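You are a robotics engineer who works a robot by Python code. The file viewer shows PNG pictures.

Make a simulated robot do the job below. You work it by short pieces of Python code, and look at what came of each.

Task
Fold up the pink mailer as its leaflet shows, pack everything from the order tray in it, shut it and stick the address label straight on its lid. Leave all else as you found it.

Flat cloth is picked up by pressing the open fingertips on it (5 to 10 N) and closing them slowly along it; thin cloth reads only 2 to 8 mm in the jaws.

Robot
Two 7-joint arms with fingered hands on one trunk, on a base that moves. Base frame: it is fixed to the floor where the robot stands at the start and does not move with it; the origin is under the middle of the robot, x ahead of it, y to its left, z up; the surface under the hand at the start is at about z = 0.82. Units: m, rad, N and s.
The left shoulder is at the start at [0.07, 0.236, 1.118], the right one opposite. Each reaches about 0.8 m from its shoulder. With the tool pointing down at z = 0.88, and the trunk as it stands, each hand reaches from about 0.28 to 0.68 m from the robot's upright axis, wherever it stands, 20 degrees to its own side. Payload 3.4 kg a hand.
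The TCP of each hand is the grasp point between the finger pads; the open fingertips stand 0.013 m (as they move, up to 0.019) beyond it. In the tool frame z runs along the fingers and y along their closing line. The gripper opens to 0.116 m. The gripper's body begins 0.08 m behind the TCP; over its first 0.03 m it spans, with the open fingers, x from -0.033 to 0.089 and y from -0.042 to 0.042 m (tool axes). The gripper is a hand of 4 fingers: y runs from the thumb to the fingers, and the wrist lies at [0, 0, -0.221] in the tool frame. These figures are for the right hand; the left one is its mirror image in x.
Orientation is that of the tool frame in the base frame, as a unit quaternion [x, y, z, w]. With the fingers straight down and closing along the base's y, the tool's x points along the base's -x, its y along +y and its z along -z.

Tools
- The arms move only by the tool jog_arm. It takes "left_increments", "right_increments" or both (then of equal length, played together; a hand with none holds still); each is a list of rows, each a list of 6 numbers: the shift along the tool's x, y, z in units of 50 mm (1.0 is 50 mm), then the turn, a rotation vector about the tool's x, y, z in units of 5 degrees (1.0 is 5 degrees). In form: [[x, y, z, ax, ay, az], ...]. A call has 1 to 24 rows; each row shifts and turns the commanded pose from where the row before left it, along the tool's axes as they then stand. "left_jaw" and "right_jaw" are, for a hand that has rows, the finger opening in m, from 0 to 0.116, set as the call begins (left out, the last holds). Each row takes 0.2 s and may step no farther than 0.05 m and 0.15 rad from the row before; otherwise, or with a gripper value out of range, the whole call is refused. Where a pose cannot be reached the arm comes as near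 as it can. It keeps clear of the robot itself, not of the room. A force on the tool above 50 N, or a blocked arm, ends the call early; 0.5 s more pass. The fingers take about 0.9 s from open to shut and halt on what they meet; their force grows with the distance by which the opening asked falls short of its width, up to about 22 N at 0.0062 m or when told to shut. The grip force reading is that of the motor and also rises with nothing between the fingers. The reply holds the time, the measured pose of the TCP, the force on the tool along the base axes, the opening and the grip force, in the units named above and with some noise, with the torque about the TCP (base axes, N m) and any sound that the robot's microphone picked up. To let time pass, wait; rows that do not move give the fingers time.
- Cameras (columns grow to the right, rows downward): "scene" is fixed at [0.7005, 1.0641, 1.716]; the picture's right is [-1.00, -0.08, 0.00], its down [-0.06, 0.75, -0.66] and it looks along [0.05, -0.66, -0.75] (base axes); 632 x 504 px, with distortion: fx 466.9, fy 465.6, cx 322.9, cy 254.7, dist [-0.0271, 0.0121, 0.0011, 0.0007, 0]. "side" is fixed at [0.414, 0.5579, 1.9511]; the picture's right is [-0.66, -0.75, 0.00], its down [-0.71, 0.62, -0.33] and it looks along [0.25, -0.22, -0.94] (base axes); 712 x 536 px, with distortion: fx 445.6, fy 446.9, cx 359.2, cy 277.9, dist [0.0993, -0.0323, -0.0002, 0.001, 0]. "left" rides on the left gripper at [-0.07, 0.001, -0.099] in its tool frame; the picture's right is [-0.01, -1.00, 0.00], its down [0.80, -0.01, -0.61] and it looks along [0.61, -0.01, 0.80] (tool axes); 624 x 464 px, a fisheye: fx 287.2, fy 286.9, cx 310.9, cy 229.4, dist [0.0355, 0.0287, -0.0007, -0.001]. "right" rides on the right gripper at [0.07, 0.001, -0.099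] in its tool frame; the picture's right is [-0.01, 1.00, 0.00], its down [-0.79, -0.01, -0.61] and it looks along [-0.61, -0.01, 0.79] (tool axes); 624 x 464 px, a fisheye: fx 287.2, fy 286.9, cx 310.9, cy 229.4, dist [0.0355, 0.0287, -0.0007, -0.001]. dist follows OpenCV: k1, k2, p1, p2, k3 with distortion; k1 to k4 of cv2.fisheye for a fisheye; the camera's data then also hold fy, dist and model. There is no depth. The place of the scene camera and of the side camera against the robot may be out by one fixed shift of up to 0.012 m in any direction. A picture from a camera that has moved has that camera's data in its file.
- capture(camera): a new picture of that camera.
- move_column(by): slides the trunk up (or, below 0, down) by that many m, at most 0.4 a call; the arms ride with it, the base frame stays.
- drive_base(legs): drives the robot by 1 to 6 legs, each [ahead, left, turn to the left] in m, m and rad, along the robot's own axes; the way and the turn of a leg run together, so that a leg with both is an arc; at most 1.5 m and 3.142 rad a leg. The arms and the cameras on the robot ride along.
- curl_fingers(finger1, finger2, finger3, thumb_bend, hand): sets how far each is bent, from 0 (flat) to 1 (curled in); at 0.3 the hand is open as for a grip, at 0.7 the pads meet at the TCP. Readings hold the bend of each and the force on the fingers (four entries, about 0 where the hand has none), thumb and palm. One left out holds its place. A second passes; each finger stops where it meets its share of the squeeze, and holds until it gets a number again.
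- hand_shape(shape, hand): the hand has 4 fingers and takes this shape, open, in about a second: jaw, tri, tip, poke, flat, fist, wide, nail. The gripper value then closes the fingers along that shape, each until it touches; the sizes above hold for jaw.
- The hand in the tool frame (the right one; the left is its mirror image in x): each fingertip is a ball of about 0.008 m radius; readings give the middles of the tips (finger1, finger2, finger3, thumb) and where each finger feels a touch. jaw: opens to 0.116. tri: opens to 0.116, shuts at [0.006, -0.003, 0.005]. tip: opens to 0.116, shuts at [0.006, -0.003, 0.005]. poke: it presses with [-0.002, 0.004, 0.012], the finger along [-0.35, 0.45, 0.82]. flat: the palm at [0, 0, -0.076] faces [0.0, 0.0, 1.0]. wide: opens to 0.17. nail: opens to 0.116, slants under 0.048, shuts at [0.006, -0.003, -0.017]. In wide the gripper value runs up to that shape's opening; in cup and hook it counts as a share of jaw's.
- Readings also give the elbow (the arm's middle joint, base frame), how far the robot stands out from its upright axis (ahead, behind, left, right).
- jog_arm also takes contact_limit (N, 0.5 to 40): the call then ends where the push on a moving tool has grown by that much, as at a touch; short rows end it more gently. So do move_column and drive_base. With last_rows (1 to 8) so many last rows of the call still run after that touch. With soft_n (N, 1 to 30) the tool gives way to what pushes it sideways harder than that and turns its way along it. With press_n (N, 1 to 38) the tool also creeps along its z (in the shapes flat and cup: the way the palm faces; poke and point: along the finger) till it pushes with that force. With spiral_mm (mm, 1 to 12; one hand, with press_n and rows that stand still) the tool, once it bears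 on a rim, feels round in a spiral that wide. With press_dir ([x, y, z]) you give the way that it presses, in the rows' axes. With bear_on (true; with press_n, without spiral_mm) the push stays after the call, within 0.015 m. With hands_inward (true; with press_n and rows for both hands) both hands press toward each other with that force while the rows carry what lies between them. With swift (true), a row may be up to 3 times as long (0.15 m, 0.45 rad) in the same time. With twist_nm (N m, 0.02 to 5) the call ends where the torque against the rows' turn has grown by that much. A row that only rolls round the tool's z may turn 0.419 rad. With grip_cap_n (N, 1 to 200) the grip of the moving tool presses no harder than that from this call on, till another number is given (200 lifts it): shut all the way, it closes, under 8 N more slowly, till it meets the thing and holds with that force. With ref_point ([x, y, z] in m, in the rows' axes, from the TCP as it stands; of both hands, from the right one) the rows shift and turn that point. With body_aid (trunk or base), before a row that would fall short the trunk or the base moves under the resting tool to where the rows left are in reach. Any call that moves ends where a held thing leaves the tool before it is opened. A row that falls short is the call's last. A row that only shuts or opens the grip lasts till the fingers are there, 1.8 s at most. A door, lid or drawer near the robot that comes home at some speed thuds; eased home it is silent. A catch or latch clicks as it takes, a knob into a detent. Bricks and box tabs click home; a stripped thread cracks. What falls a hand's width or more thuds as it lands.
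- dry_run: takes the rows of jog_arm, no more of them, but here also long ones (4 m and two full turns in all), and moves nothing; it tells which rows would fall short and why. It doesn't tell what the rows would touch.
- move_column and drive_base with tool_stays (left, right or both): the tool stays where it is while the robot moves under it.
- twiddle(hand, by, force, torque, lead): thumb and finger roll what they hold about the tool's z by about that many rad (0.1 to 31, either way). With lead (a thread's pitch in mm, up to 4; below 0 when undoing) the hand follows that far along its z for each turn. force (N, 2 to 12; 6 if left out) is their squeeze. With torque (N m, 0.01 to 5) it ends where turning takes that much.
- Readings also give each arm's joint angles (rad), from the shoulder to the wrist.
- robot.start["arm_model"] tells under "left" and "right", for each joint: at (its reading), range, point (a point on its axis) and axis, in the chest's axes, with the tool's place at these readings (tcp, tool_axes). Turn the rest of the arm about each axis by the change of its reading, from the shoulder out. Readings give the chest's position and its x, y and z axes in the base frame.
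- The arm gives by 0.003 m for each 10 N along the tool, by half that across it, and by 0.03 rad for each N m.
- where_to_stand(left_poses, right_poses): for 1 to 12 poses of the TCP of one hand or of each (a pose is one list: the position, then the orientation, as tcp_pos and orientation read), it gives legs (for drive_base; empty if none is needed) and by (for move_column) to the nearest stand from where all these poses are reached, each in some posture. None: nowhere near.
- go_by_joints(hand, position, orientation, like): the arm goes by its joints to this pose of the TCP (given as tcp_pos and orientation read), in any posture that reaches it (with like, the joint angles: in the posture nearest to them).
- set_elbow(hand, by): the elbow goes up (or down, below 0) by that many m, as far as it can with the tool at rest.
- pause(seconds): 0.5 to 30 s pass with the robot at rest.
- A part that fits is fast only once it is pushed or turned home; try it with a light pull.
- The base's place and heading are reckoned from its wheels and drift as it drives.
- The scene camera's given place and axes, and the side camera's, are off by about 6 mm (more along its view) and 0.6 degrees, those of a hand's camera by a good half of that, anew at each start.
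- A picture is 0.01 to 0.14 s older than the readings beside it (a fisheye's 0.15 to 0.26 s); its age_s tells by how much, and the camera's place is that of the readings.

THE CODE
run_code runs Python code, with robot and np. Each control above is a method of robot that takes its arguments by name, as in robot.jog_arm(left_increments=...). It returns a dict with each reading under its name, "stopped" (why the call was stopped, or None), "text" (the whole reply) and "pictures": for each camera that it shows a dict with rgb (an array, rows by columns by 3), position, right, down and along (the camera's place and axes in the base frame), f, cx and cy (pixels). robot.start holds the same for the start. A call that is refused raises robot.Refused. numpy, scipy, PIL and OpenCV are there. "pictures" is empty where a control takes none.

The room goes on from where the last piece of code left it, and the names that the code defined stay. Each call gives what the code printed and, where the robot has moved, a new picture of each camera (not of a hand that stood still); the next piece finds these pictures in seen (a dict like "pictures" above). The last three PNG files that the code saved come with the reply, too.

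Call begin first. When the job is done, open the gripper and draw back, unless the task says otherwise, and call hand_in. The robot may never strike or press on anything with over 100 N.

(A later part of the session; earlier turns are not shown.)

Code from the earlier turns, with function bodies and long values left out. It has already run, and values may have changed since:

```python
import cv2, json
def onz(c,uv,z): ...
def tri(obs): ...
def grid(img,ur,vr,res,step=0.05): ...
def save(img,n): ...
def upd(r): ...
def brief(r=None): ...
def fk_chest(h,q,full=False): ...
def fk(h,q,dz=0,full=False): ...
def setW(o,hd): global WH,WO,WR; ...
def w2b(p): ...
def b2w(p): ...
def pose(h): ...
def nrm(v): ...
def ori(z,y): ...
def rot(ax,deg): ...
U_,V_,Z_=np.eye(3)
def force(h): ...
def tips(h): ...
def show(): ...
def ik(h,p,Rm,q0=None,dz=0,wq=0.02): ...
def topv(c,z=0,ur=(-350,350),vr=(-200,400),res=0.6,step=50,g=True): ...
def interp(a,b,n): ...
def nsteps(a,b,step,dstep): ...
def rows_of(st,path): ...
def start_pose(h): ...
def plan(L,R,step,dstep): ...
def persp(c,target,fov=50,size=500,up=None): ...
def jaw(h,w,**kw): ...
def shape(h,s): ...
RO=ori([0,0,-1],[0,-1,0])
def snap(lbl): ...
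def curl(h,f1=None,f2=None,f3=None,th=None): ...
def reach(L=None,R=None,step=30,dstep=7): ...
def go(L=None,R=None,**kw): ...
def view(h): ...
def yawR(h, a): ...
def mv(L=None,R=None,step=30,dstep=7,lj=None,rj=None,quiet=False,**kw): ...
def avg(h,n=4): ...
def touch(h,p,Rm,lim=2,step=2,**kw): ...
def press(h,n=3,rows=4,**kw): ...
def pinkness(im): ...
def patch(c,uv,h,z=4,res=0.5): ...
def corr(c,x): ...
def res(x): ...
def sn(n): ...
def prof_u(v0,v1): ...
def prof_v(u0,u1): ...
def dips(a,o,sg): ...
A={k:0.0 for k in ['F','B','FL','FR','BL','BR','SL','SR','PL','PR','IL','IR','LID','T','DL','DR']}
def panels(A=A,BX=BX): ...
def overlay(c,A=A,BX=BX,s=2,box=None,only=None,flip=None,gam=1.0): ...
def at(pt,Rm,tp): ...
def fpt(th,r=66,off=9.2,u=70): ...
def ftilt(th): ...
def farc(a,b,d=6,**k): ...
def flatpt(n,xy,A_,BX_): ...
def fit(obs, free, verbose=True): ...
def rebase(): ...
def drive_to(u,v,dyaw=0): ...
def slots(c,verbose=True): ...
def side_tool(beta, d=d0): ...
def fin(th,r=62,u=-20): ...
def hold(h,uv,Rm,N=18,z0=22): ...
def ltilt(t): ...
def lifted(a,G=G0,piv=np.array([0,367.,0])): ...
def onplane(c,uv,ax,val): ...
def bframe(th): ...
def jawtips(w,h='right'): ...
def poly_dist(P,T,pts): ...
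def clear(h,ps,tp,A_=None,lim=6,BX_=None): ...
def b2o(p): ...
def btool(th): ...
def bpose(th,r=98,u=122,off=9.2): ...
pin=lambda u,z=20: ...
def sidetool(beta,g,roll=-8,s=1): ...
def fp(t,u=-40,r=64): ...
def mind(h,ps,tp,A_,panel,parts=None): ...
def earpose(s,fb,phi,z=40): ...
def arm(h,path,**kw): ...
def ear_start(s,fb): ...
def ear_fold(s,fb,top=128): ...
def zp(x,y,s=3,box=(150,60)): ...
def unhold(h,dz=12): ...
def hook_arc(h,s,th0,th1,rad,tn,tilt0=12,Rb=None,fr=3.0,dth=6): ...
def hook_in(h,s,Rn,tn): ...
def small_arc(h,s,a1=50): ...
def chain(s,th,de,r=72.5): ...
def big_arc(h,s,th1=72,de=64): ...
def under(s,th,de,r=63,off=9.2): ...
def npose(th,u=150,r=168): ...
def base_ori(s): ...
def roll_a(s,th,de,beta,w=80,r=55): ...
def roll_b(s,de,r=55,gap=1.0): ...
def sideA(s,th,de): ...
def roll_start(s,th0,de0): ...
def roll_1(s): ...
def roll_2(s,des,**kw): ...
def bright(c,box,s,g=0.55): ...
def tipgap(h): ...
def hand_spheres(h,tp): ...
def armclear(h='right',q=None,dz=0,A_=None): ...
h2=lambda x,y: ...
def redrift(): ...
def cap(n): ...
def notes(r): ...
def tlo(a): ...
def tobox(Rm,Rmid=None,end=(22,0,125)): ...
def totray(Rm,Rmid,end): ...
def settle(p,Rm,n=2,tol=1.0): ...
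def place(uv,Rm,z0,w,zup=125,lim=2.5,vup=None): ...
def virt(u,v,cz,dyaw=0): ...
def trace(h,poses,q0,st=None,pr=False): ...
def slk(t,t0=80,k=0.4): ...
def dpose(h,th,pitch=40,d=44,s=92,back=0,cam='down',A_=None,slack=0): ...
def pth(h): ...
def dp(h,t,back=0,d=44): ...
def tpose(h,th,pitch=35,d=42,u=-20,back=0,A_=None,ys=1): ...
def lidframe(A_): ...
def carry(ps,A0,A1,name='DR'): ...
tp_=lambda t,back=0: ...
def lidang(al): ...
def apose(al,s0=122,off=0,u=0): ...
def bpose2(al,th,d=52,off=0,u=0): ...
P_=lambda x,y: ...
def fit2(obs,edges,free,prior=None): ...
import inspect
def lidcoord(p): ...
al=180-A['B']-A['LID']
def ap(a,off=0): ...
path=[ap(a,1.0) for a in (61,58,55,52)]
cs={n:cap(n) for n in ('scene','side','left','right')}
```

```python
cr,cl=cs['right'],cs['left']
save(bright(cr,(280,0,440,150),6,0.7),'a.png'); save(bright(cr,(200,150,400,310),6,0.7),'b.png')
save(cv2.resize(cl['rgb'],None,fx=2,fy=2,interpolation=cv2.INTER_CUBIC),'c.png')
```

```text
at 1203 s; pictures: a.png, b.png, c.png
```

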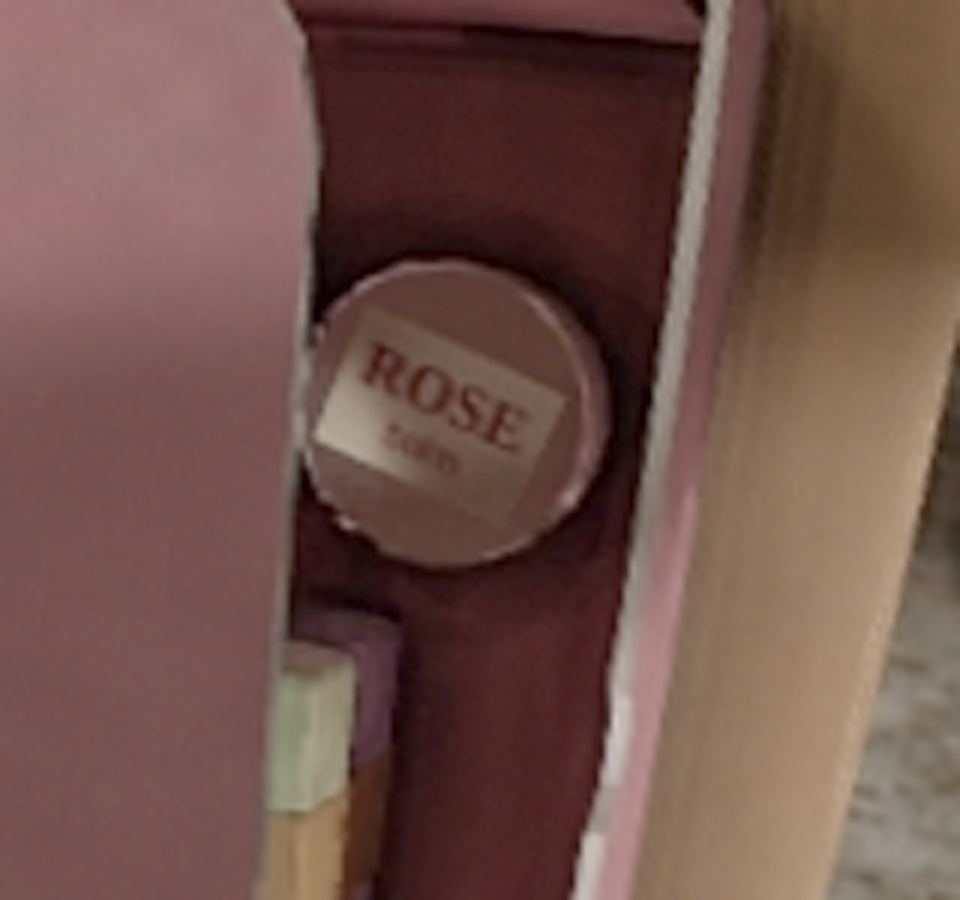

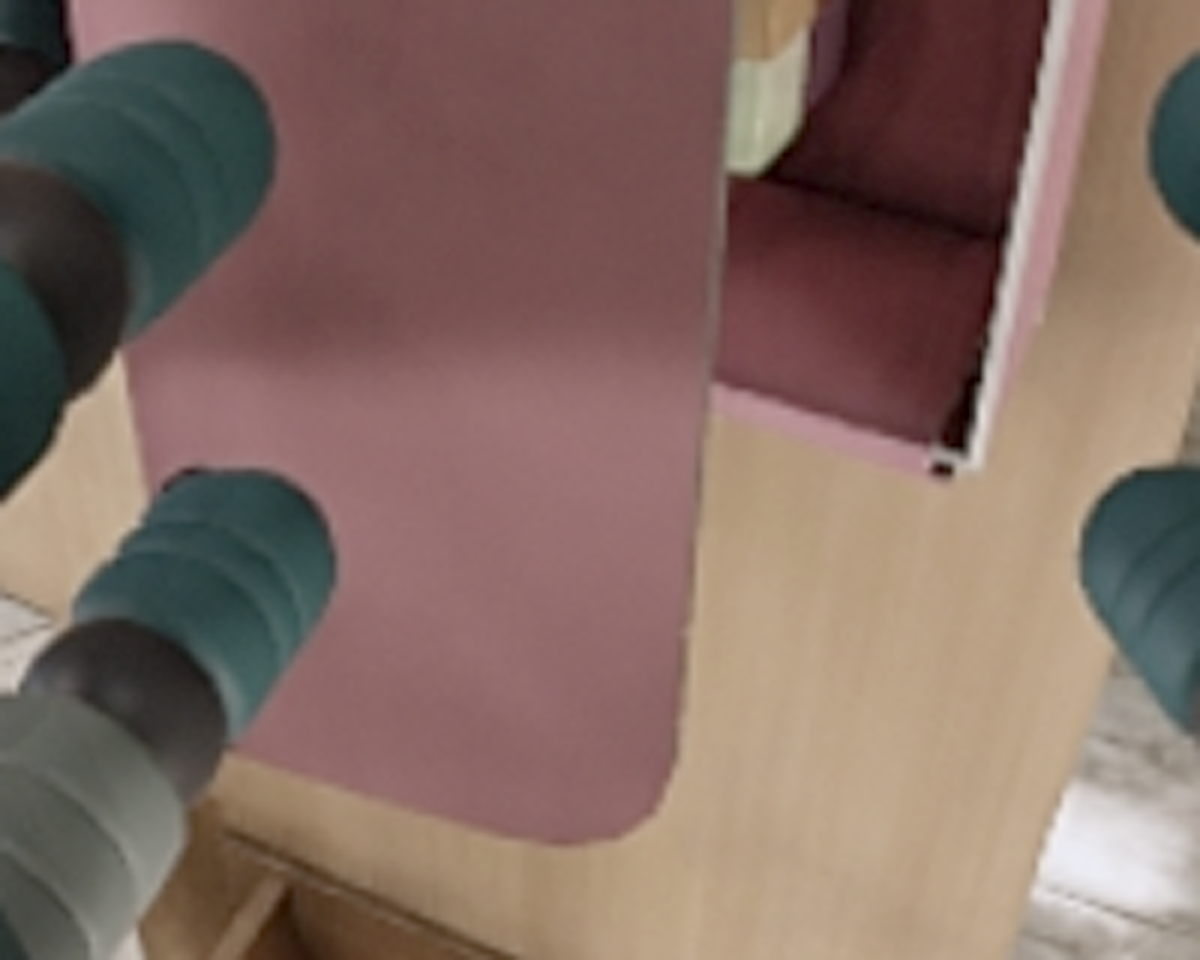

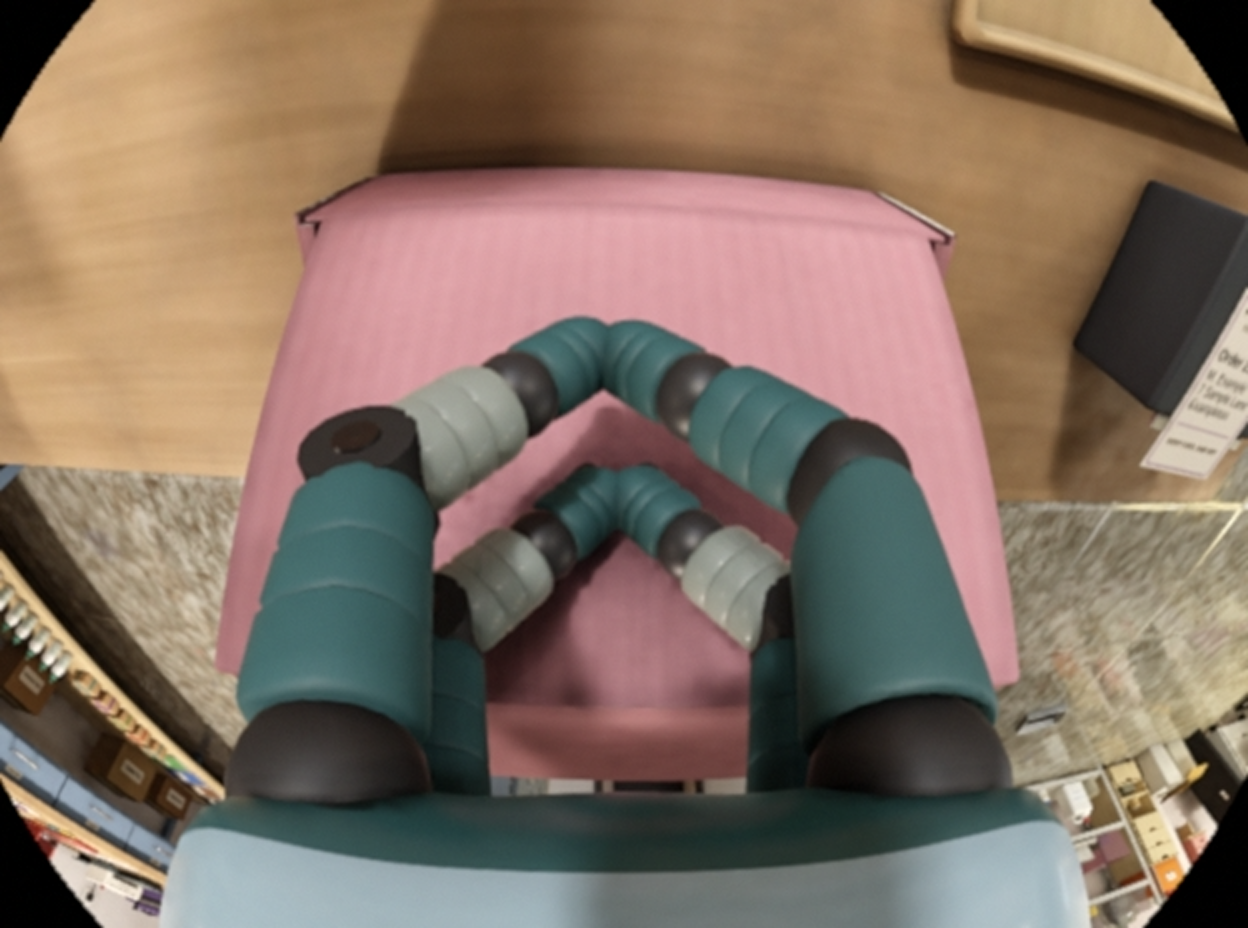

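```python
def cpx(box,s,x,y): return np.array([box[0]+(x+0.5)/s-0.5,box[1]+(y+0.5)/s-0.5])
ba=(280,0); bb=(200,150)
obs=[(cr,'F',(-114.7,-152.5),cpx(bb,6,975,468)),(cr,'base',(-118,-77),cpx(bb,6,1044,320)),
     (cl,'LID',(-106,300),h2(219,668)),(cl,'LID',(106,300),h2(1016,681)),
     (cl,'base',(-116,77),h2(372,179)),(cl,'base',(116,77),h2(880,194)),
     (cl,'LID',(-106,150.4),h2(318,222)),(cl,'LID',(106,150.4),h2(933,241))]
edges=[(cr,'F',(-114,-152.5),(114,-152.5),cpx(ba,6,712,20)),(cr,'F',(-114,-152.5),(114,-152.5),cpx(ba,6,650,440)),
       (cr,'base',(-114,-77),(114,-77),cpx(ba,6,768,40)),(cr,'base',(-114,-77),(114,-77),cpx(ba,6,685,550)),
       (cr,'T',(-80,367),(80,367),cpx(ba,6,305,330)),(cr,'T',(-80,367),(80,367),cpx(bb,6,712,350)),(cr,'T',(-80,367),(80,367),cpx(bb,6,683,700)),
       (cr,'LID',(-80,300),(80,300),h2(402,50)),(cr,'LID',(-80,300),(80,300),h2(445,440)),(cl,'T',(-80,367),(80,367),h2(620,779))]
fit2(obs,edges,['u','v','yaw','F','B','LID','T'])
for t in tips('left'): print(lidcoord(t).round(1))
save(overlay(cr),'r.png'); save(overlay(cl),'l.png')
# table edge
for px in (h2(897,0),h2(860,200),h2(800,420),h2(750,575),h2(686,755)): print(b2w(onz(cr,px,0.822)).round(0))
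```

```text
{'u': -0.8, 'v': -16.2, 'yaw': -1.6, 'F': 86.8, 'B': 91.5, 'LID': 30.7, 'T': 65.5} alpha 57.8 res [1.  1.1 1.4 5.4 1.8 1.1 3.  0.  2.8 1.3 4.4 0.7 5.3 0.5 5.7 0.5 0.  0.6 0.3 1.2 2.3 1.8 1.5 1.3 1.2 1.7]
[-10.6  79.5 -42.2]
[ -7.5 101.  -10.4]
[  1.8  99.7 -10.6]
[ -1.7  81.8 -42. ]
[[ 119. -134.    0.]]
[[  15. -132.    0.]]
[[-130. -125.    0.]]
[[-286. -118.    0.]]
[[-669. -107.    0.]]
at 1203 s; pictures: r.png, l.png
```

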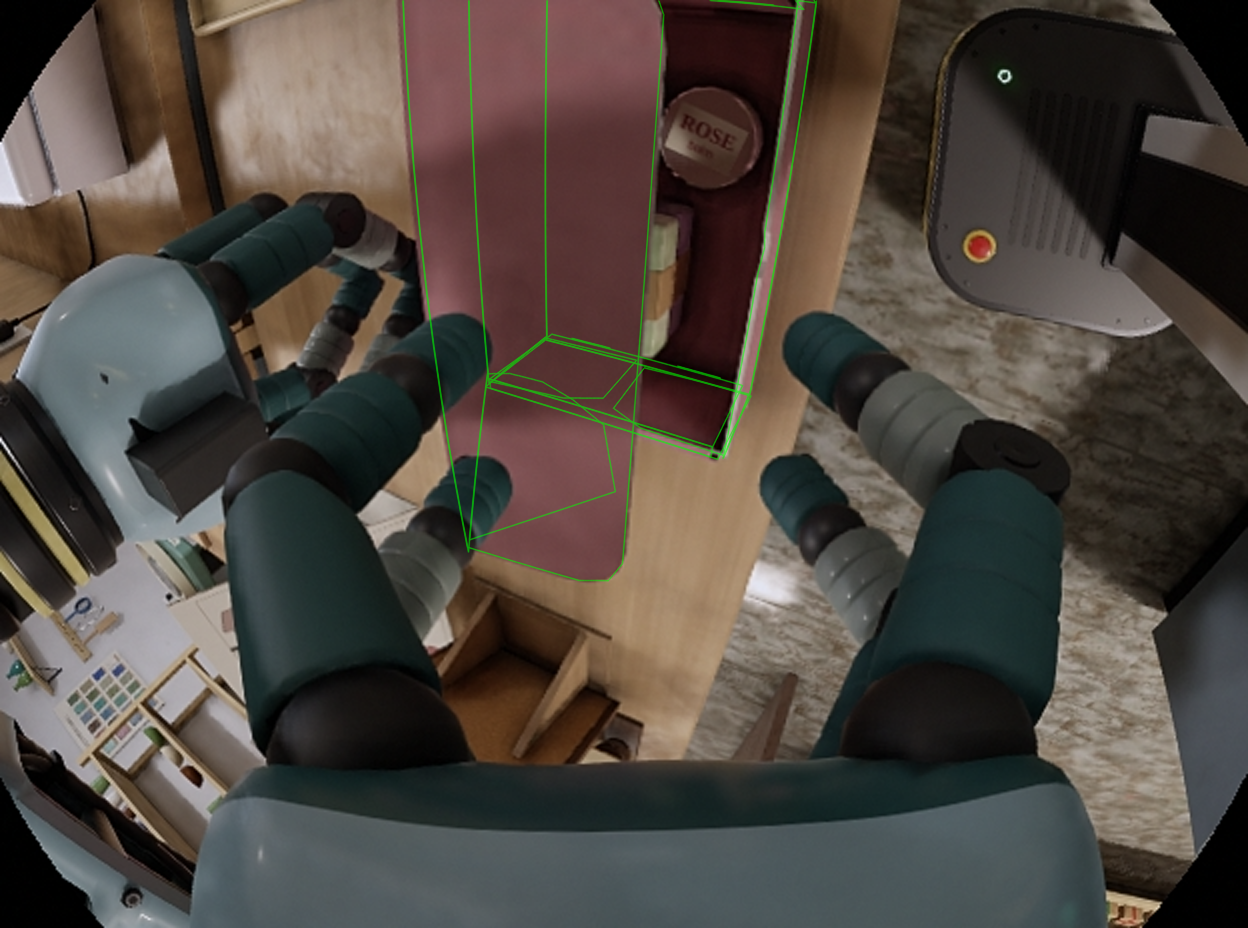

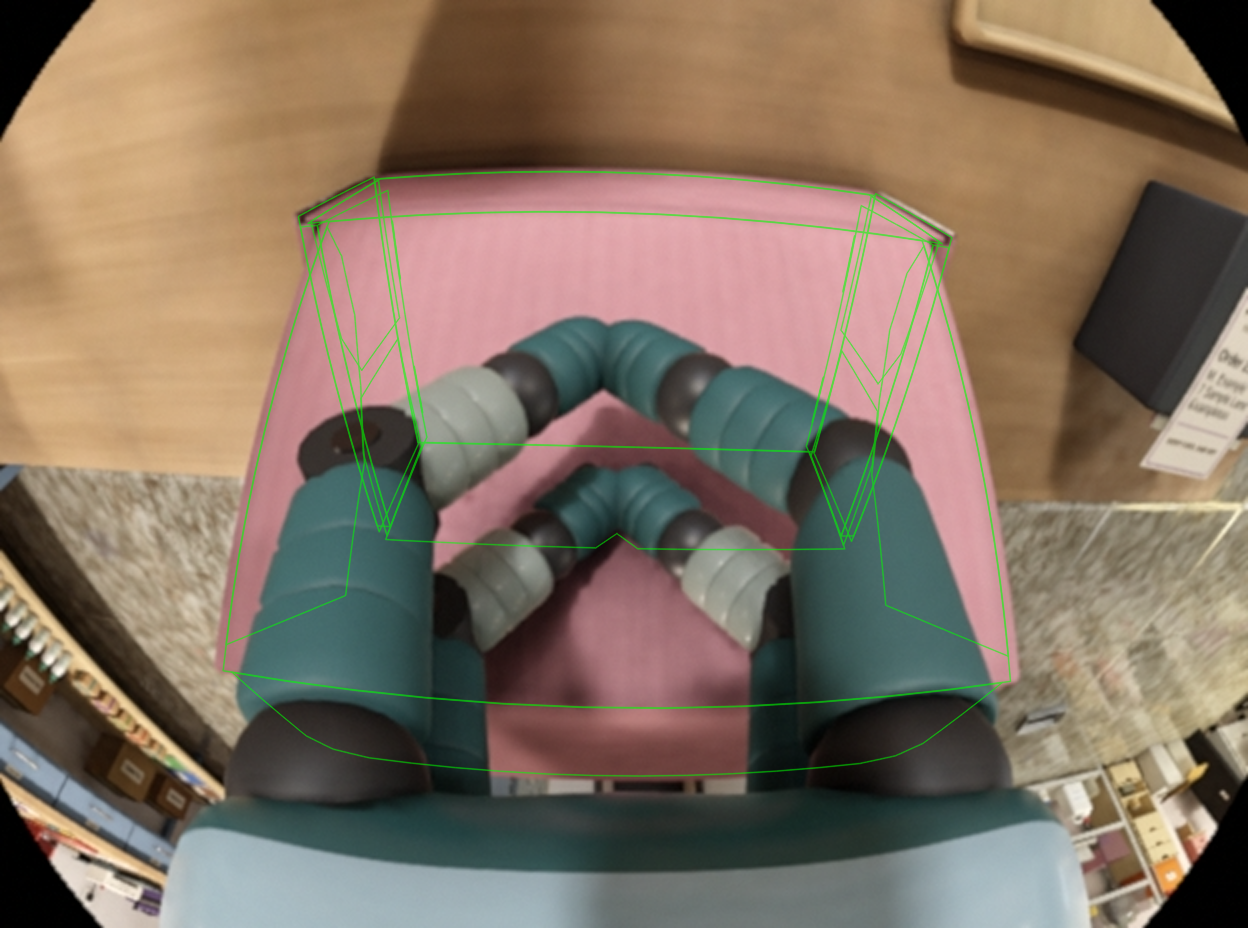

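```python
rebase()
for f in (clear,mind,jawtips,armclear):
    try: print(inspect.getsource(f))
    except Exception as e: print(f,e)
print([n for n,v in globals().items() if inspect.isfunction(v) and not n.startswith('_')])
print(tips('right')); print(pose('right'))
```

```text
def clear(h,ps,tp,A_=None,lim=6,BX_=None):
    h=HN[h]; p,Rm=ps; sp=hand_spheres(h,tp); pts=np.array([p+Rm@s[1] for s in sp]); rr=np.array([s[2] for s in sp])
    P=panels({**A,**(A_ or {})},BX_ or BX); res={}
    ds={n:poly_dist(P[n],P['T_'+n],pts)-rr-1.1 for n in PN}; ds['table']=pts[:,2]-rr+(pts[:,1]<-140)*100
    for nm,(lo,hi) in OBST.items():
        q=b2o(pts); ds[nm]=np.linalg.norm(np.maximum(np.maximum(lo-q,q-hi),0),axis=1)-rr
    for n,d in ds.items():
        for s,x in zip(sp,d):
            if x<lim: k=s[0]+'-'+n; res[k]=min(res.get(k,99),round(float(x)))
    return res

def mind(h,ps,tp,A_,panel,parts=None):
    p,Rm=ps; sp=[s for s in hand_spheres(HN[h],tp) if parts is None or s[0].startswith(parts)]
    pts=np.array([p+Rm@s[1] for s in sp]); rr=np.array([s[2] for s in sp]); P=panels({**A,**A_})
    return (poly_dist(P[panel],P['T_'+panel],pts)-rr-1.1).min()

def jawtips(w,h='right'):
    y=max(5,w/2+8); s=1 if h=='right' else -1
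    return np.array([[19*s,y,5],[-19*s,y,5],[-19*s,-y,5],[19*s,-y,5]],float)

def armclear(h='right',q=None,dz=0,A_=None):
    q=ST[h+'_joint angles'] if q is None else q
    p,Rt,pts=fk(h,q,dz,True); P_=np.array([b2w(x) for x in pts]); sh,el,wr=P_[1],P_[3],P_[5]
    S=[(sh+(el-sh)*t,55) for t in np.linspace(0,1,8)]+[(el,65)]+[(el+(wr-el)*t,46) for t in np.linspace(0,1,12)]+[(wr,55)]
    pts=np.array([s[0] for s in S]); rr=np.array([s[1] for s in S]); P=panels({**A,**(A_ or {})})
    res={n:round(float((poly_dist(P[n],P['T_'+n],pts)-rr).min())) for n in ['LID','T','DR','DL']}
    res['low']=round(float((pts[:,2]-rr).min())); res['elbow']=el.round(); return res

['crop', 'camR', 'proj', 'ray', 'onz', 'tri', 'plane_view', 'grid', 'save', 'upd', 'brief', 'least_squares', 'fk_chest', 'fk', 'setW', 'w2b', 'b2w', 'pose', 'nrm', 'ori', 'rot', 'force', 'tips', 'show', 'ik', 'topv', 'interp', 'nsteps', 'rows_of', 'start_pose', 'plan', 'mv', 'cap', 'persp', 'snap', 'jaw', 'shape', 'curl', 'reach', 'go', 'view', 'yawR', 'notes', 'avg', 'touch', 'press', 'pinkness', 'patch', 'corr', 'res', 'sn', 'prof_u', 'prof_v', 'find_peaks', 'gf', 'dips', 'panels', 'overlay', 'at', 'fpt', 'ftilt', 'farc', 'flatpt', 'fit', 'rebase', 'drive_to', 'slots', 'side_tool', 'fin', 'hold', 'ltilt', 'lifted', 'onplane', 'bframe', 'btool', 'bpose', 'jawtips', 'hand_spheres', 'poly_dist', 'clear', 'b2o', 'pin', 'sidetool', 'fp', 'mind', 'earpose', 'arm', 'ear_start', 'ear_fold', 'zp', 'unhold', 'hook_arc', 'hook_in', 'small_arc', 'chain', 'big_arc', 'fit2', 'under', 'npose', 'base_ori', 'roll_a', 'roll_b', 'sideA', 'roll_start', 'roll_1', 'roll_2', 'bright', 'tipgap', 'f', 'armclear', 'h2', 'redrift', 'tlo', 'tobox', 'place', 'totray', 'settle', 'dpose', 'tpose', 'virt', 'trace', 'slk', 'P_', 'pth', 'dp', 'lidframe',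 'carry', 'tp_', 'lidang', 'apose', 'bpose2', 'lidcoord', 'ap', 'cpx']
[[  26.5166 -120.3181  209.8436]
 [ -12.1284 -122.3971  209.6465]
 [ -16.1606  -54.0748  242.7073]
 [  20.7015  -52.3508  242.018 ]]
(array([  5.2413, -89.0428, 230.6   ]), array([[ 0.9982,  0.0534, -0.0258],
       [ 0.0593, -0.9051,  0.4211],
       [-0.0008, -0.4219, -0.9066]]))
at 1203 s; pictures: none, as the robot has not moved
```

```python
tp=jawtips(60)
for tilt in (25,35):
  RBx=rot(U_,tilt)@RO
  for al,th,d in ((57,66,52),(57,85,52),(57,102,52),(45,102,52),(35,102,52),(28,102,50),(24,102,48),(22,102,46),(20,100,44)):
    Rf,tf=panels({**A,'LID':lidang(al),'T':th})['T_T']
    ps=at(Rf@np.array([0,299+d,-9.1])+tf,RBx,[0,-38,5])
    tip=Rf@np.array([0,367,0])+tf
    print(tilt,al,th,ps[0].round(0),'Ttip',tip[1:].round(1),clear('right',ps,tp,{'LID':lidang(al),'T':th},lim=8))
P=panels(); print(P['F'].round(1))
```

```text
25 57 66 [  0. -96. 190.] Ttip [-73.6 190.5] {'f3tip-T': 0, 'thtip-T': 0}
25 57 85 [  0. -93. 174.] Ttip [-66.6 169.5] {'f3tip-T': 0, 'thtip-T': 0}
25 57 102 [  0. -87. 160.] Ttip [-54.8 153.6] {'f3tip-T': 0, 'thtip-T': 0}
25 45 102 [   0. -104.  132.] Ttip [-68.2 125.1] {'f3tip-T': 0, 'f3dist-T': 7, 'thtip-T': 0, 'thdist-T': 7}
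25 35 102 [   0. -113.  106.] Ttip [-74.7  99.6] {'f3tip-T': 0, 'f3dist-T': 5, 'thtip-T': 0, 'thdist-T': 5}
25 28 102 [   0. -117.   90.] Ttip [-76.5  81.3] {'f3tip-T': 0, 'f3dist-T': 4, 'thtip-T': 0, 'thdist-T': 4}
25 24 102 [   0. -118.   81.] Ttip [-76.6  70.8] {'f3tip-F': 6, 'thtip-F': 6, 'f3tip-T': 0, 'f3dist-T': 3, 'thtip-T': 0, 'thdist-T': 3}
25 22 102 [   0. -118.   77.] Ttip [-76.3  65.5] {'f3tip-F': 2, 'thtip-F': 2, 'f3tip-T': 0, 'f3dist-T': 3, 'thtip-T': 0, 'thdist-T': 3}
25 20 100 [   0. -120.   74.] Ttip [-78.2  60.7] {'f3tip-F': 0, 'thtip-F': 0, 'f3tip-T': 0, 'f3dist-T': 3, 'thtip-T': 0, 'thdist-T': 3}
35 57 66 [  0. -93. 184.] Ttip [-73.6 190.5] {'f3tip-T': 0, 'thtip-T': 0}
35 57 85 [  0. -91. 167.] Ttip [-66.6 169.5] {'f3tip-T': 0, 'thtip-T': 0}
35 57 102 [  0. -84. 154.] Ttip [-54.8 153.6] {'f3tip-T': 0, 'thtip-T': 0}
35 45 102 [   0. -101.  126.] Ttip [-68.2 125.1] {'f3tip-T': 0, 'thtip-T': 0}
35 35 102 [   0. -111.  100.] Ttip [-74.7  99.6] {'f3tip-T': 0, 'f3dist-T': 7, 'thtip-T': 0, 'thdist-T': 7}
35 28 102 [   0. -114.   83.] Ttip [-76.5  81.3] {'f3tip-T': 0, 'f3dist-T': 6, 'thtip-T': 0, 'thdist-T': 6}
35 24 102 [   0. -115.   75.] Ttip [-76.6  70.8] {'f3tip-F': 6, 'thtip-F': 6, 'f3tip-T': 0, 'f3dist-T': 5, 'thtip-T': 0, 'thdist-T': 5}
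35 22 102 [   0. -115.   71.] Ttip [-76.3  65.5] {'f3tip-F': 2, 'thtip-F': 2, 'f3tip-T': 0, 'f3dist-T': 5, 'thtip-T': 0, 'thdist-T': 5}
35 20 100 [   0. -117.   68.] Ttip [-78.2  60.7] {'f3tip-F': 0, 'thtip-F': 0, 'f3tip-T': 0, 'f3dist-T': 5, 'thtip-T': 0, 'thdist-T': 5}
[[-114.7  -76.     1.1]
 [-114.7  -80.3   77.5]
 [ -10.   -80.3   77.5]
 [   0.   -79.8   68. ]
 [  10.   -80.3   77.5]
 [ 114.7  -80.3   77.5]
 [ 114.7  -76.     1.1]]
at 1203 s; pictures: none, as the robot has not moved
```

```python
al=57.8
r=go(R=[bpose2(al,65.5,52,20),bpose2(al,65.5,52,4)],step=12)
r=go(R=[bpose2(al,th,52,0) for th in (68,74,80,88)],step=5)
r=upd(robot.pause(seconds=0.6)); print(force('left'),force('right'))
A['T']=88
cr,cl=cap('right'),cap('left')
save(overlay(cr),'r.png'); save(overlay(cl),'l.png')
```

```text
r p [  0.1 -94.1 197.7] err [0.1 0.4 1. ] 0.2deg F [0.3 0.2 0.1] w 59.1 ff [0.0, 0.0, 0.0, 0.1, 0.0, 0.1] q [ 1.75  0.25 -1.58  2.3  -1.78  1.72  2.15]
  r p [  0.4 -91.2 174.1] err [ 0.4 -0.3  1.4] 0.6deg F [1.5 0.2 2.5] w 60.3 ff [0.0, 0.0, 1.9, 0.0, 0.6, 0.1] q [ 1.72  0.24 -1.65  2.3  -1.85  1.7   2.18]
[-0.3476  0.0958  0.1   ] [ 0.5045 -0.5705  1.5   ]
at 1207 s; pictures: scene, right, side, r.png, l.png
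```

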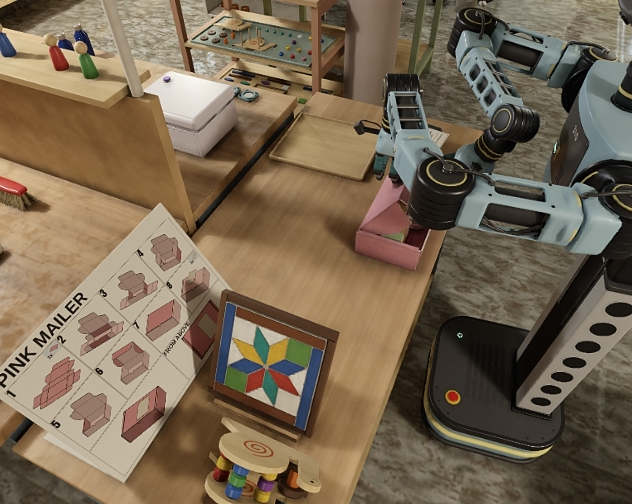

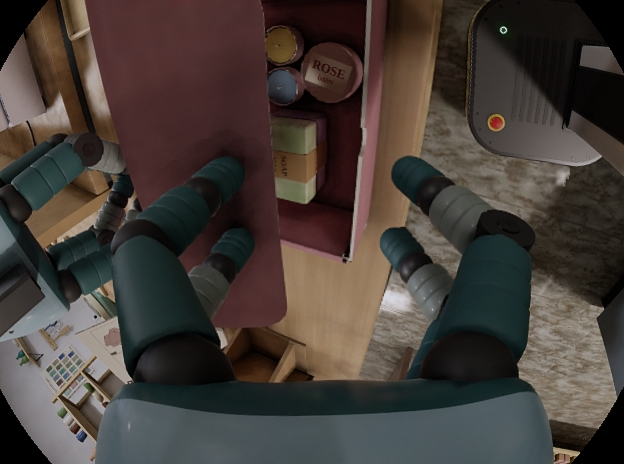

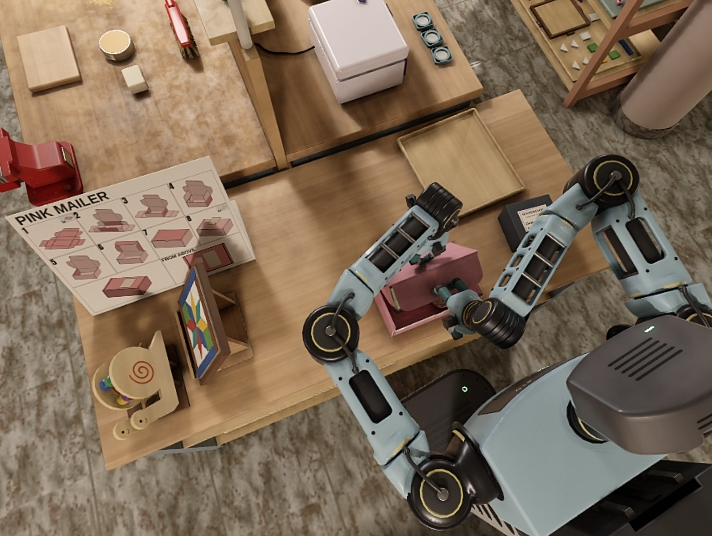

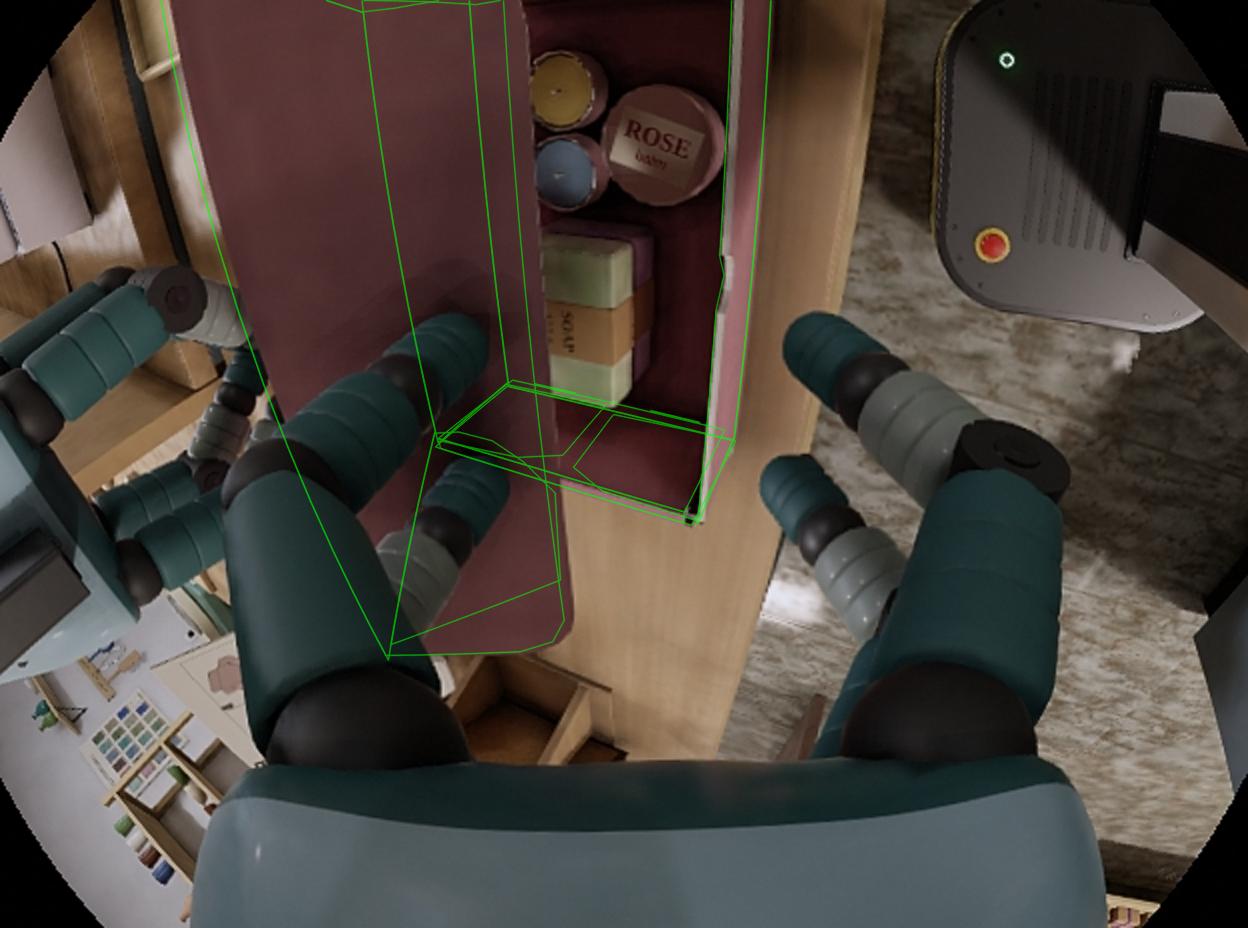

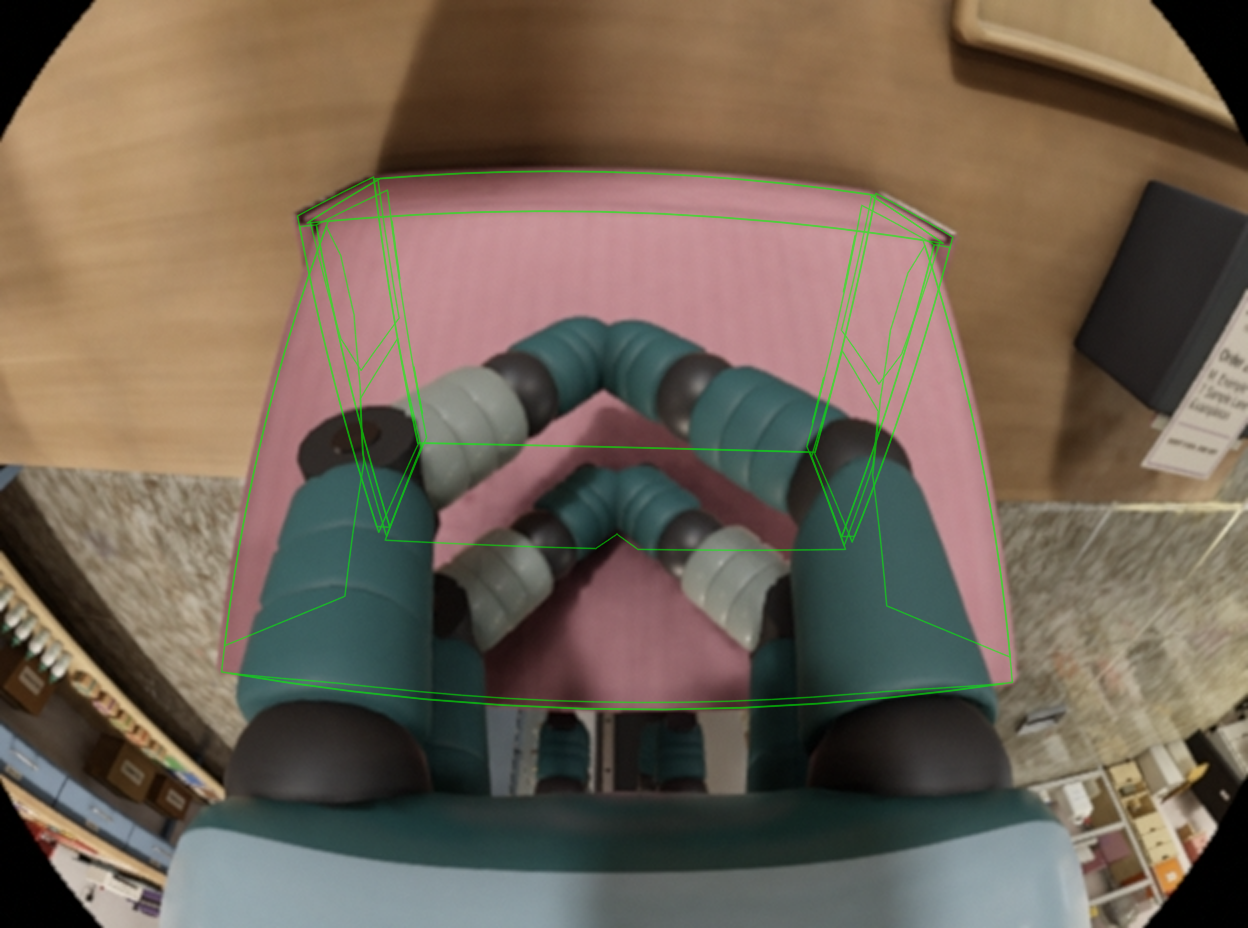

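```python
def ap(a,off=1.3): return apose(a,105.3,off,u=-3)
seq=[(56,92),(54,96),(52,99),(49,101),(46,102),(42,103)]
r=go(L=[ap(a) for a,t in seq],R=[bpose2(a,t,52,-1) for a,t in seq],step=6,dstep=2)
r=upd(robot.pause(seconds=0.6)); print(force('left'),force('right'))
A['T']=103; A['LID']=lidang(42)
cr,cl=cap('right'),cap('left')
save(overlay(cr),'r.png'); save(overlay(cl),'l.png'); save(overlay(cap('scene'),s=4,box=(300,110,480,300)),'sc.png')
```

```text
l p [ -3.   26.6 154.7] err [ 0.  -0.3  0.7] 0.4deg F [ 0.1 -0.2 -0.5] w 0.0 ff [0.0, 0.1, 0.1, 0.0, 0.0, 0.1] q [ 1.59  0.24 -1.58  1.58 -1.55  1.56 -0.35]
  r p [   0.5 -107.4  123.2] err [ 0.5 -1.9 -0.2] 0.2deg F [-0.  -2.4  2.6] w 60.1 ff [0.0, 0.1, 0.0, 0.1, 3.1, 0.0] q [ 1.64  0.19 -1.79  2.31 -2.    1.66  2.27]
[-0.0941  0.2848 -0.1   ] [ 1.3558 -1.553   1.7   ]
at 1212 s; pictures: scene, right, left, side, r.png, l.png, sc.png
```

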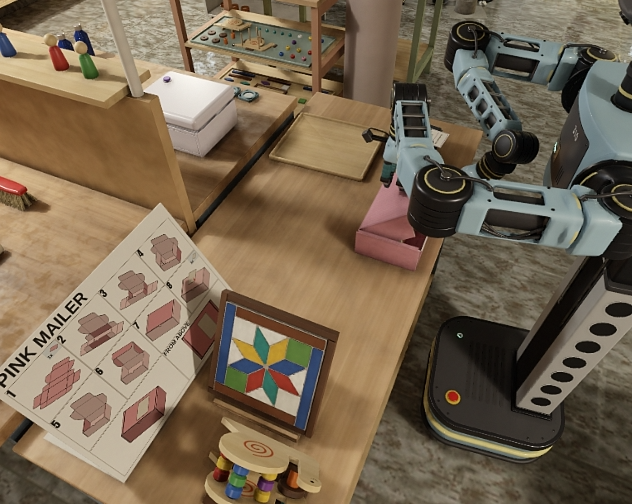

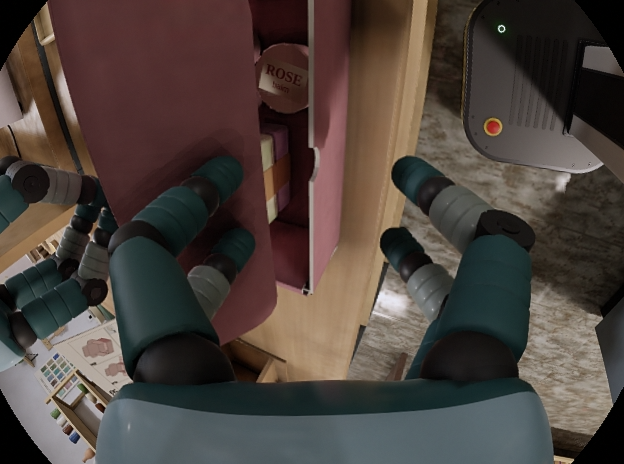

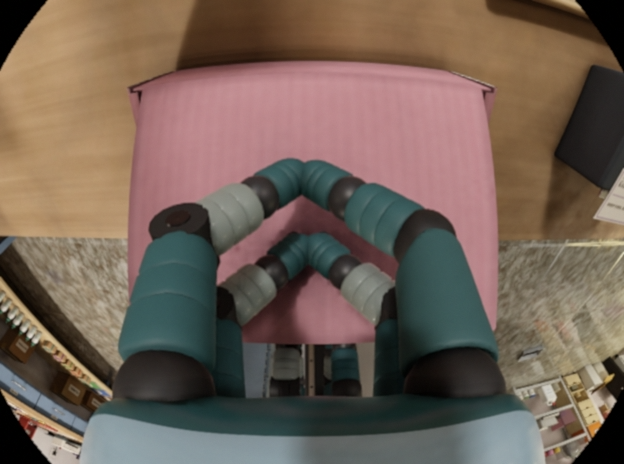

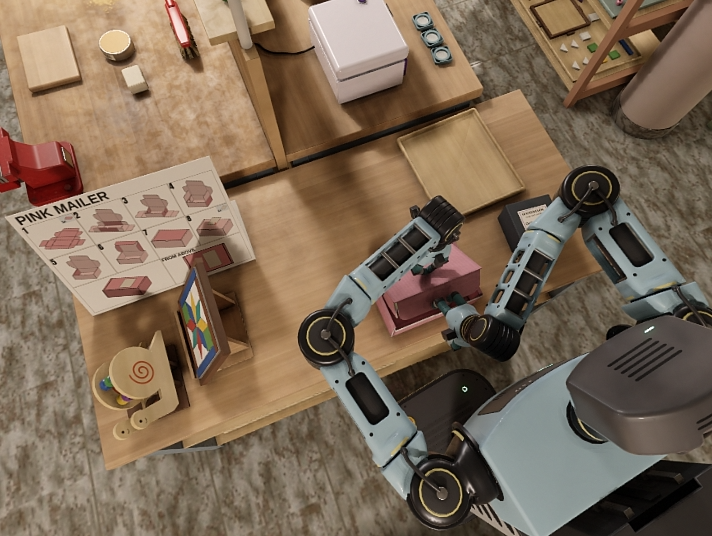

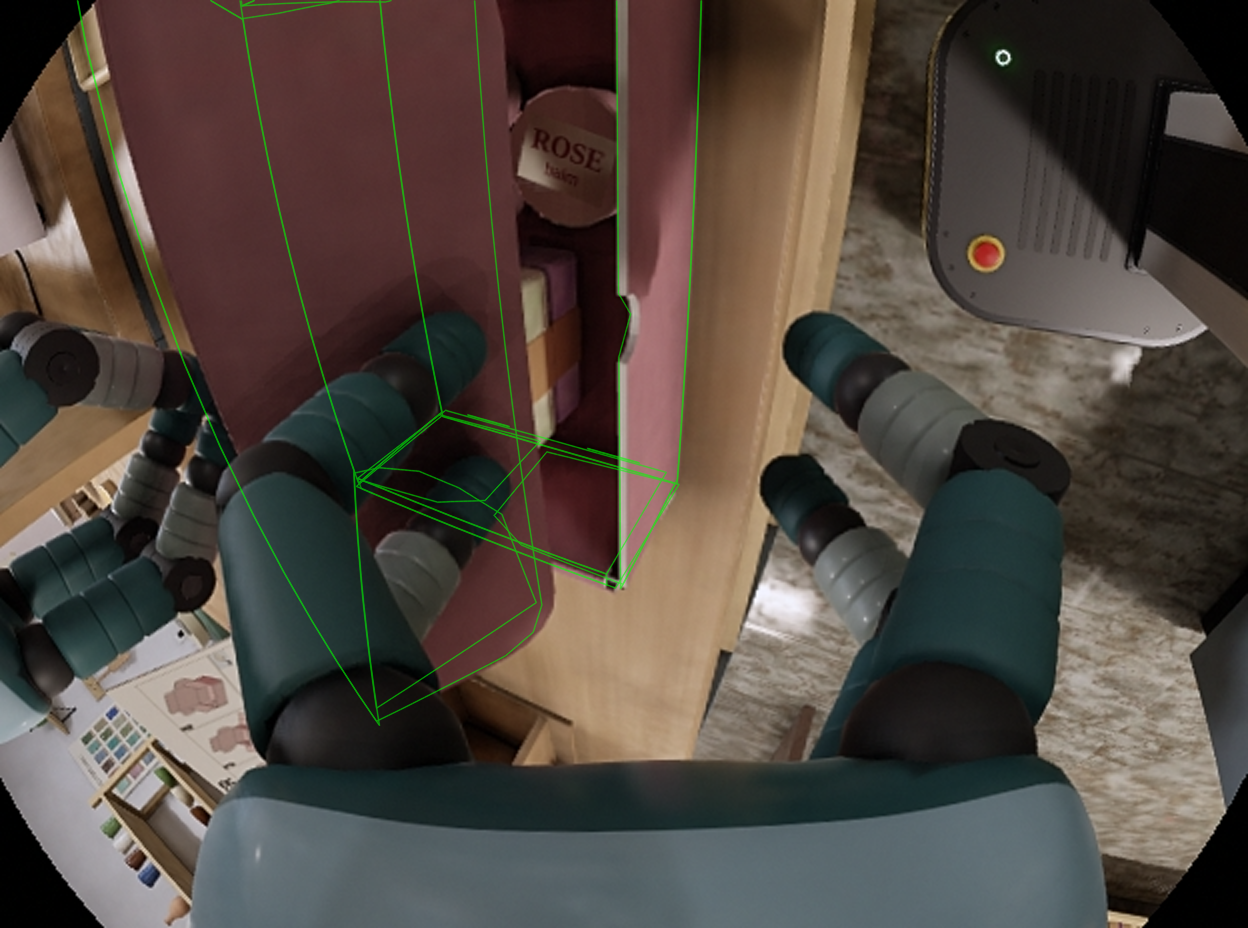

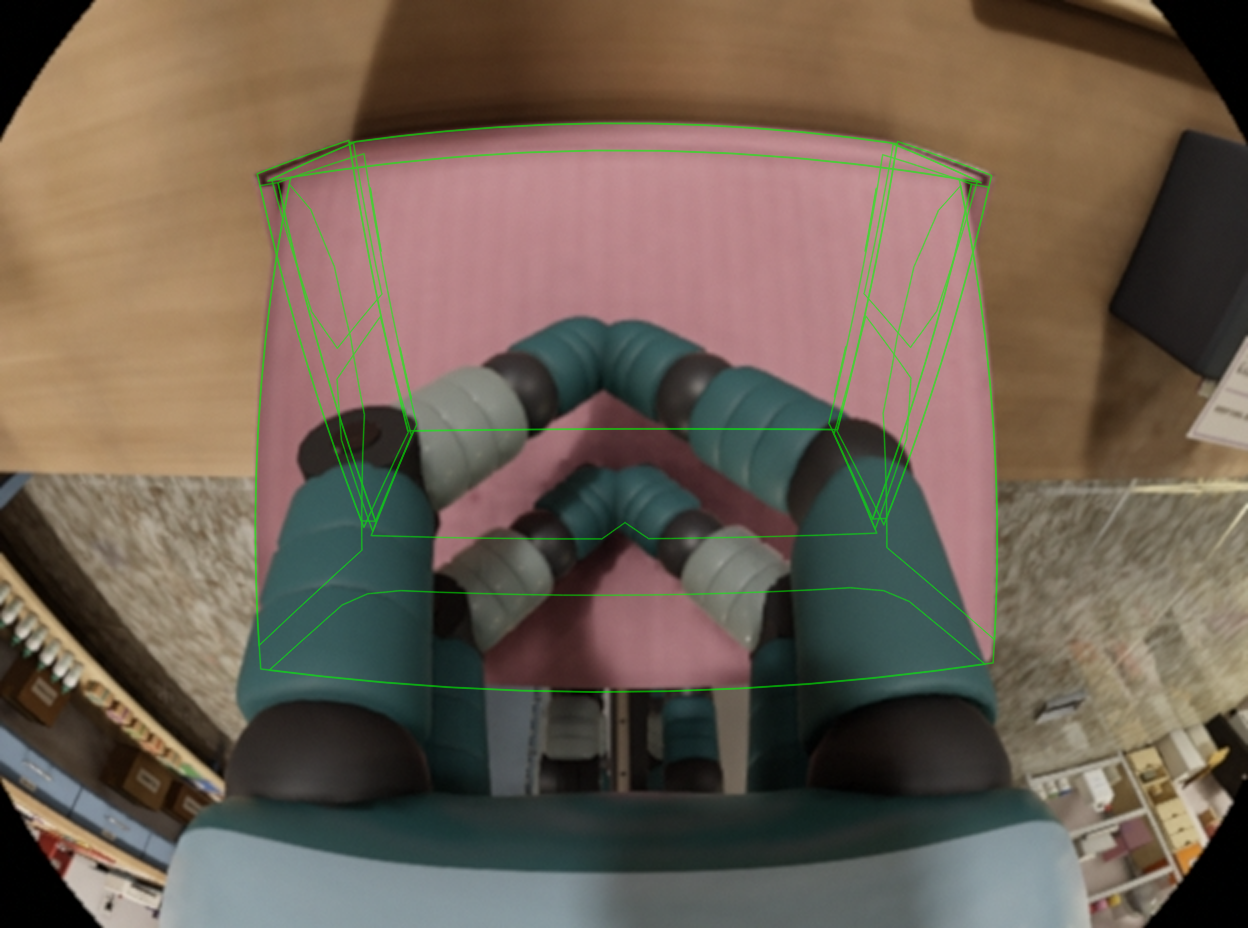

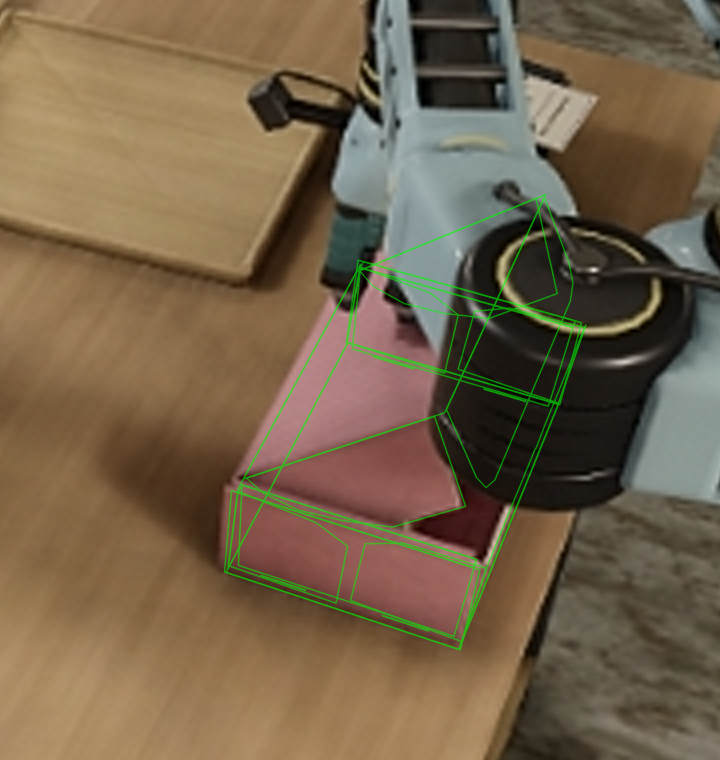

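```python
def edgex(c,y2,x2,w=14):
    # strongest horizontal gradient near (x2,y2) given in 2x px
    p=h2(x2,y2); y=int(round(p[1])); x0=int(round(p[0]))-w//2
    s=c['rgb'][max(0,y-1):y+2,x0:x0+w+1].astype(float).mean(0); g=np.linalg.norm(np.diff(s,axis=0),axis=1); i=g.argmax()
    a=g[max(i-1,0):i+2]; xs=np.arange(max(i-1,0),max(i-1,0)+len(a))
    return np.array([x0+0.5+(a*xs).sum()/a.sum(),y])
TE=((-80,367),(80,367)); LE=((-80,300),(80,300)); FE=((-114,-152.5),(114,-152.5))
edges=[(cr,'T',*TE,edgex(cr,y,x,8)) for x,y in((503,50),(516,190),(525,310),(536,420),(552,585))]+[(cr,'LID',*LE,edgex(cr,y,x,8)) for x,y in((104,50),(135,180),(170,290))]
edges+=[(cl,'LID',*LE,h2(620,686))]
fit2([],edges,['LID','T'])
def tcoord(p):
    Rf,tf=panels()['T_T']; q=Rf.T@(p-tf); return np.array([q[0],q[1]-299,q[2]])
print([lidcoord(t).round(1) for t in tips('left')[1:3]],[tcoord(t).round(1) for t in tips('right')[2:]])
Rf,tf=panels()['T_T']; print('T tip',(Rf@np.array([0,367,0])+tf).round(1))
save(overlay(cr),'r.png')
```

```text
{'LID': 47.6, 'T': 95.7} alpha 40.9 res [0.7 2.8 0.8 0.8 0.9 0.2 0.  0.  1. ]
[array([ -7.7,  99.7, -13.4]), array([  1.6,  98.7, -13.1])] [array([-19.2,  50.7,  -4.8]), array([19.1, 49.8, -4.2])]
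T tip [  0.  -77.7 118.8]
at 1212 s; pictures: r.png
```

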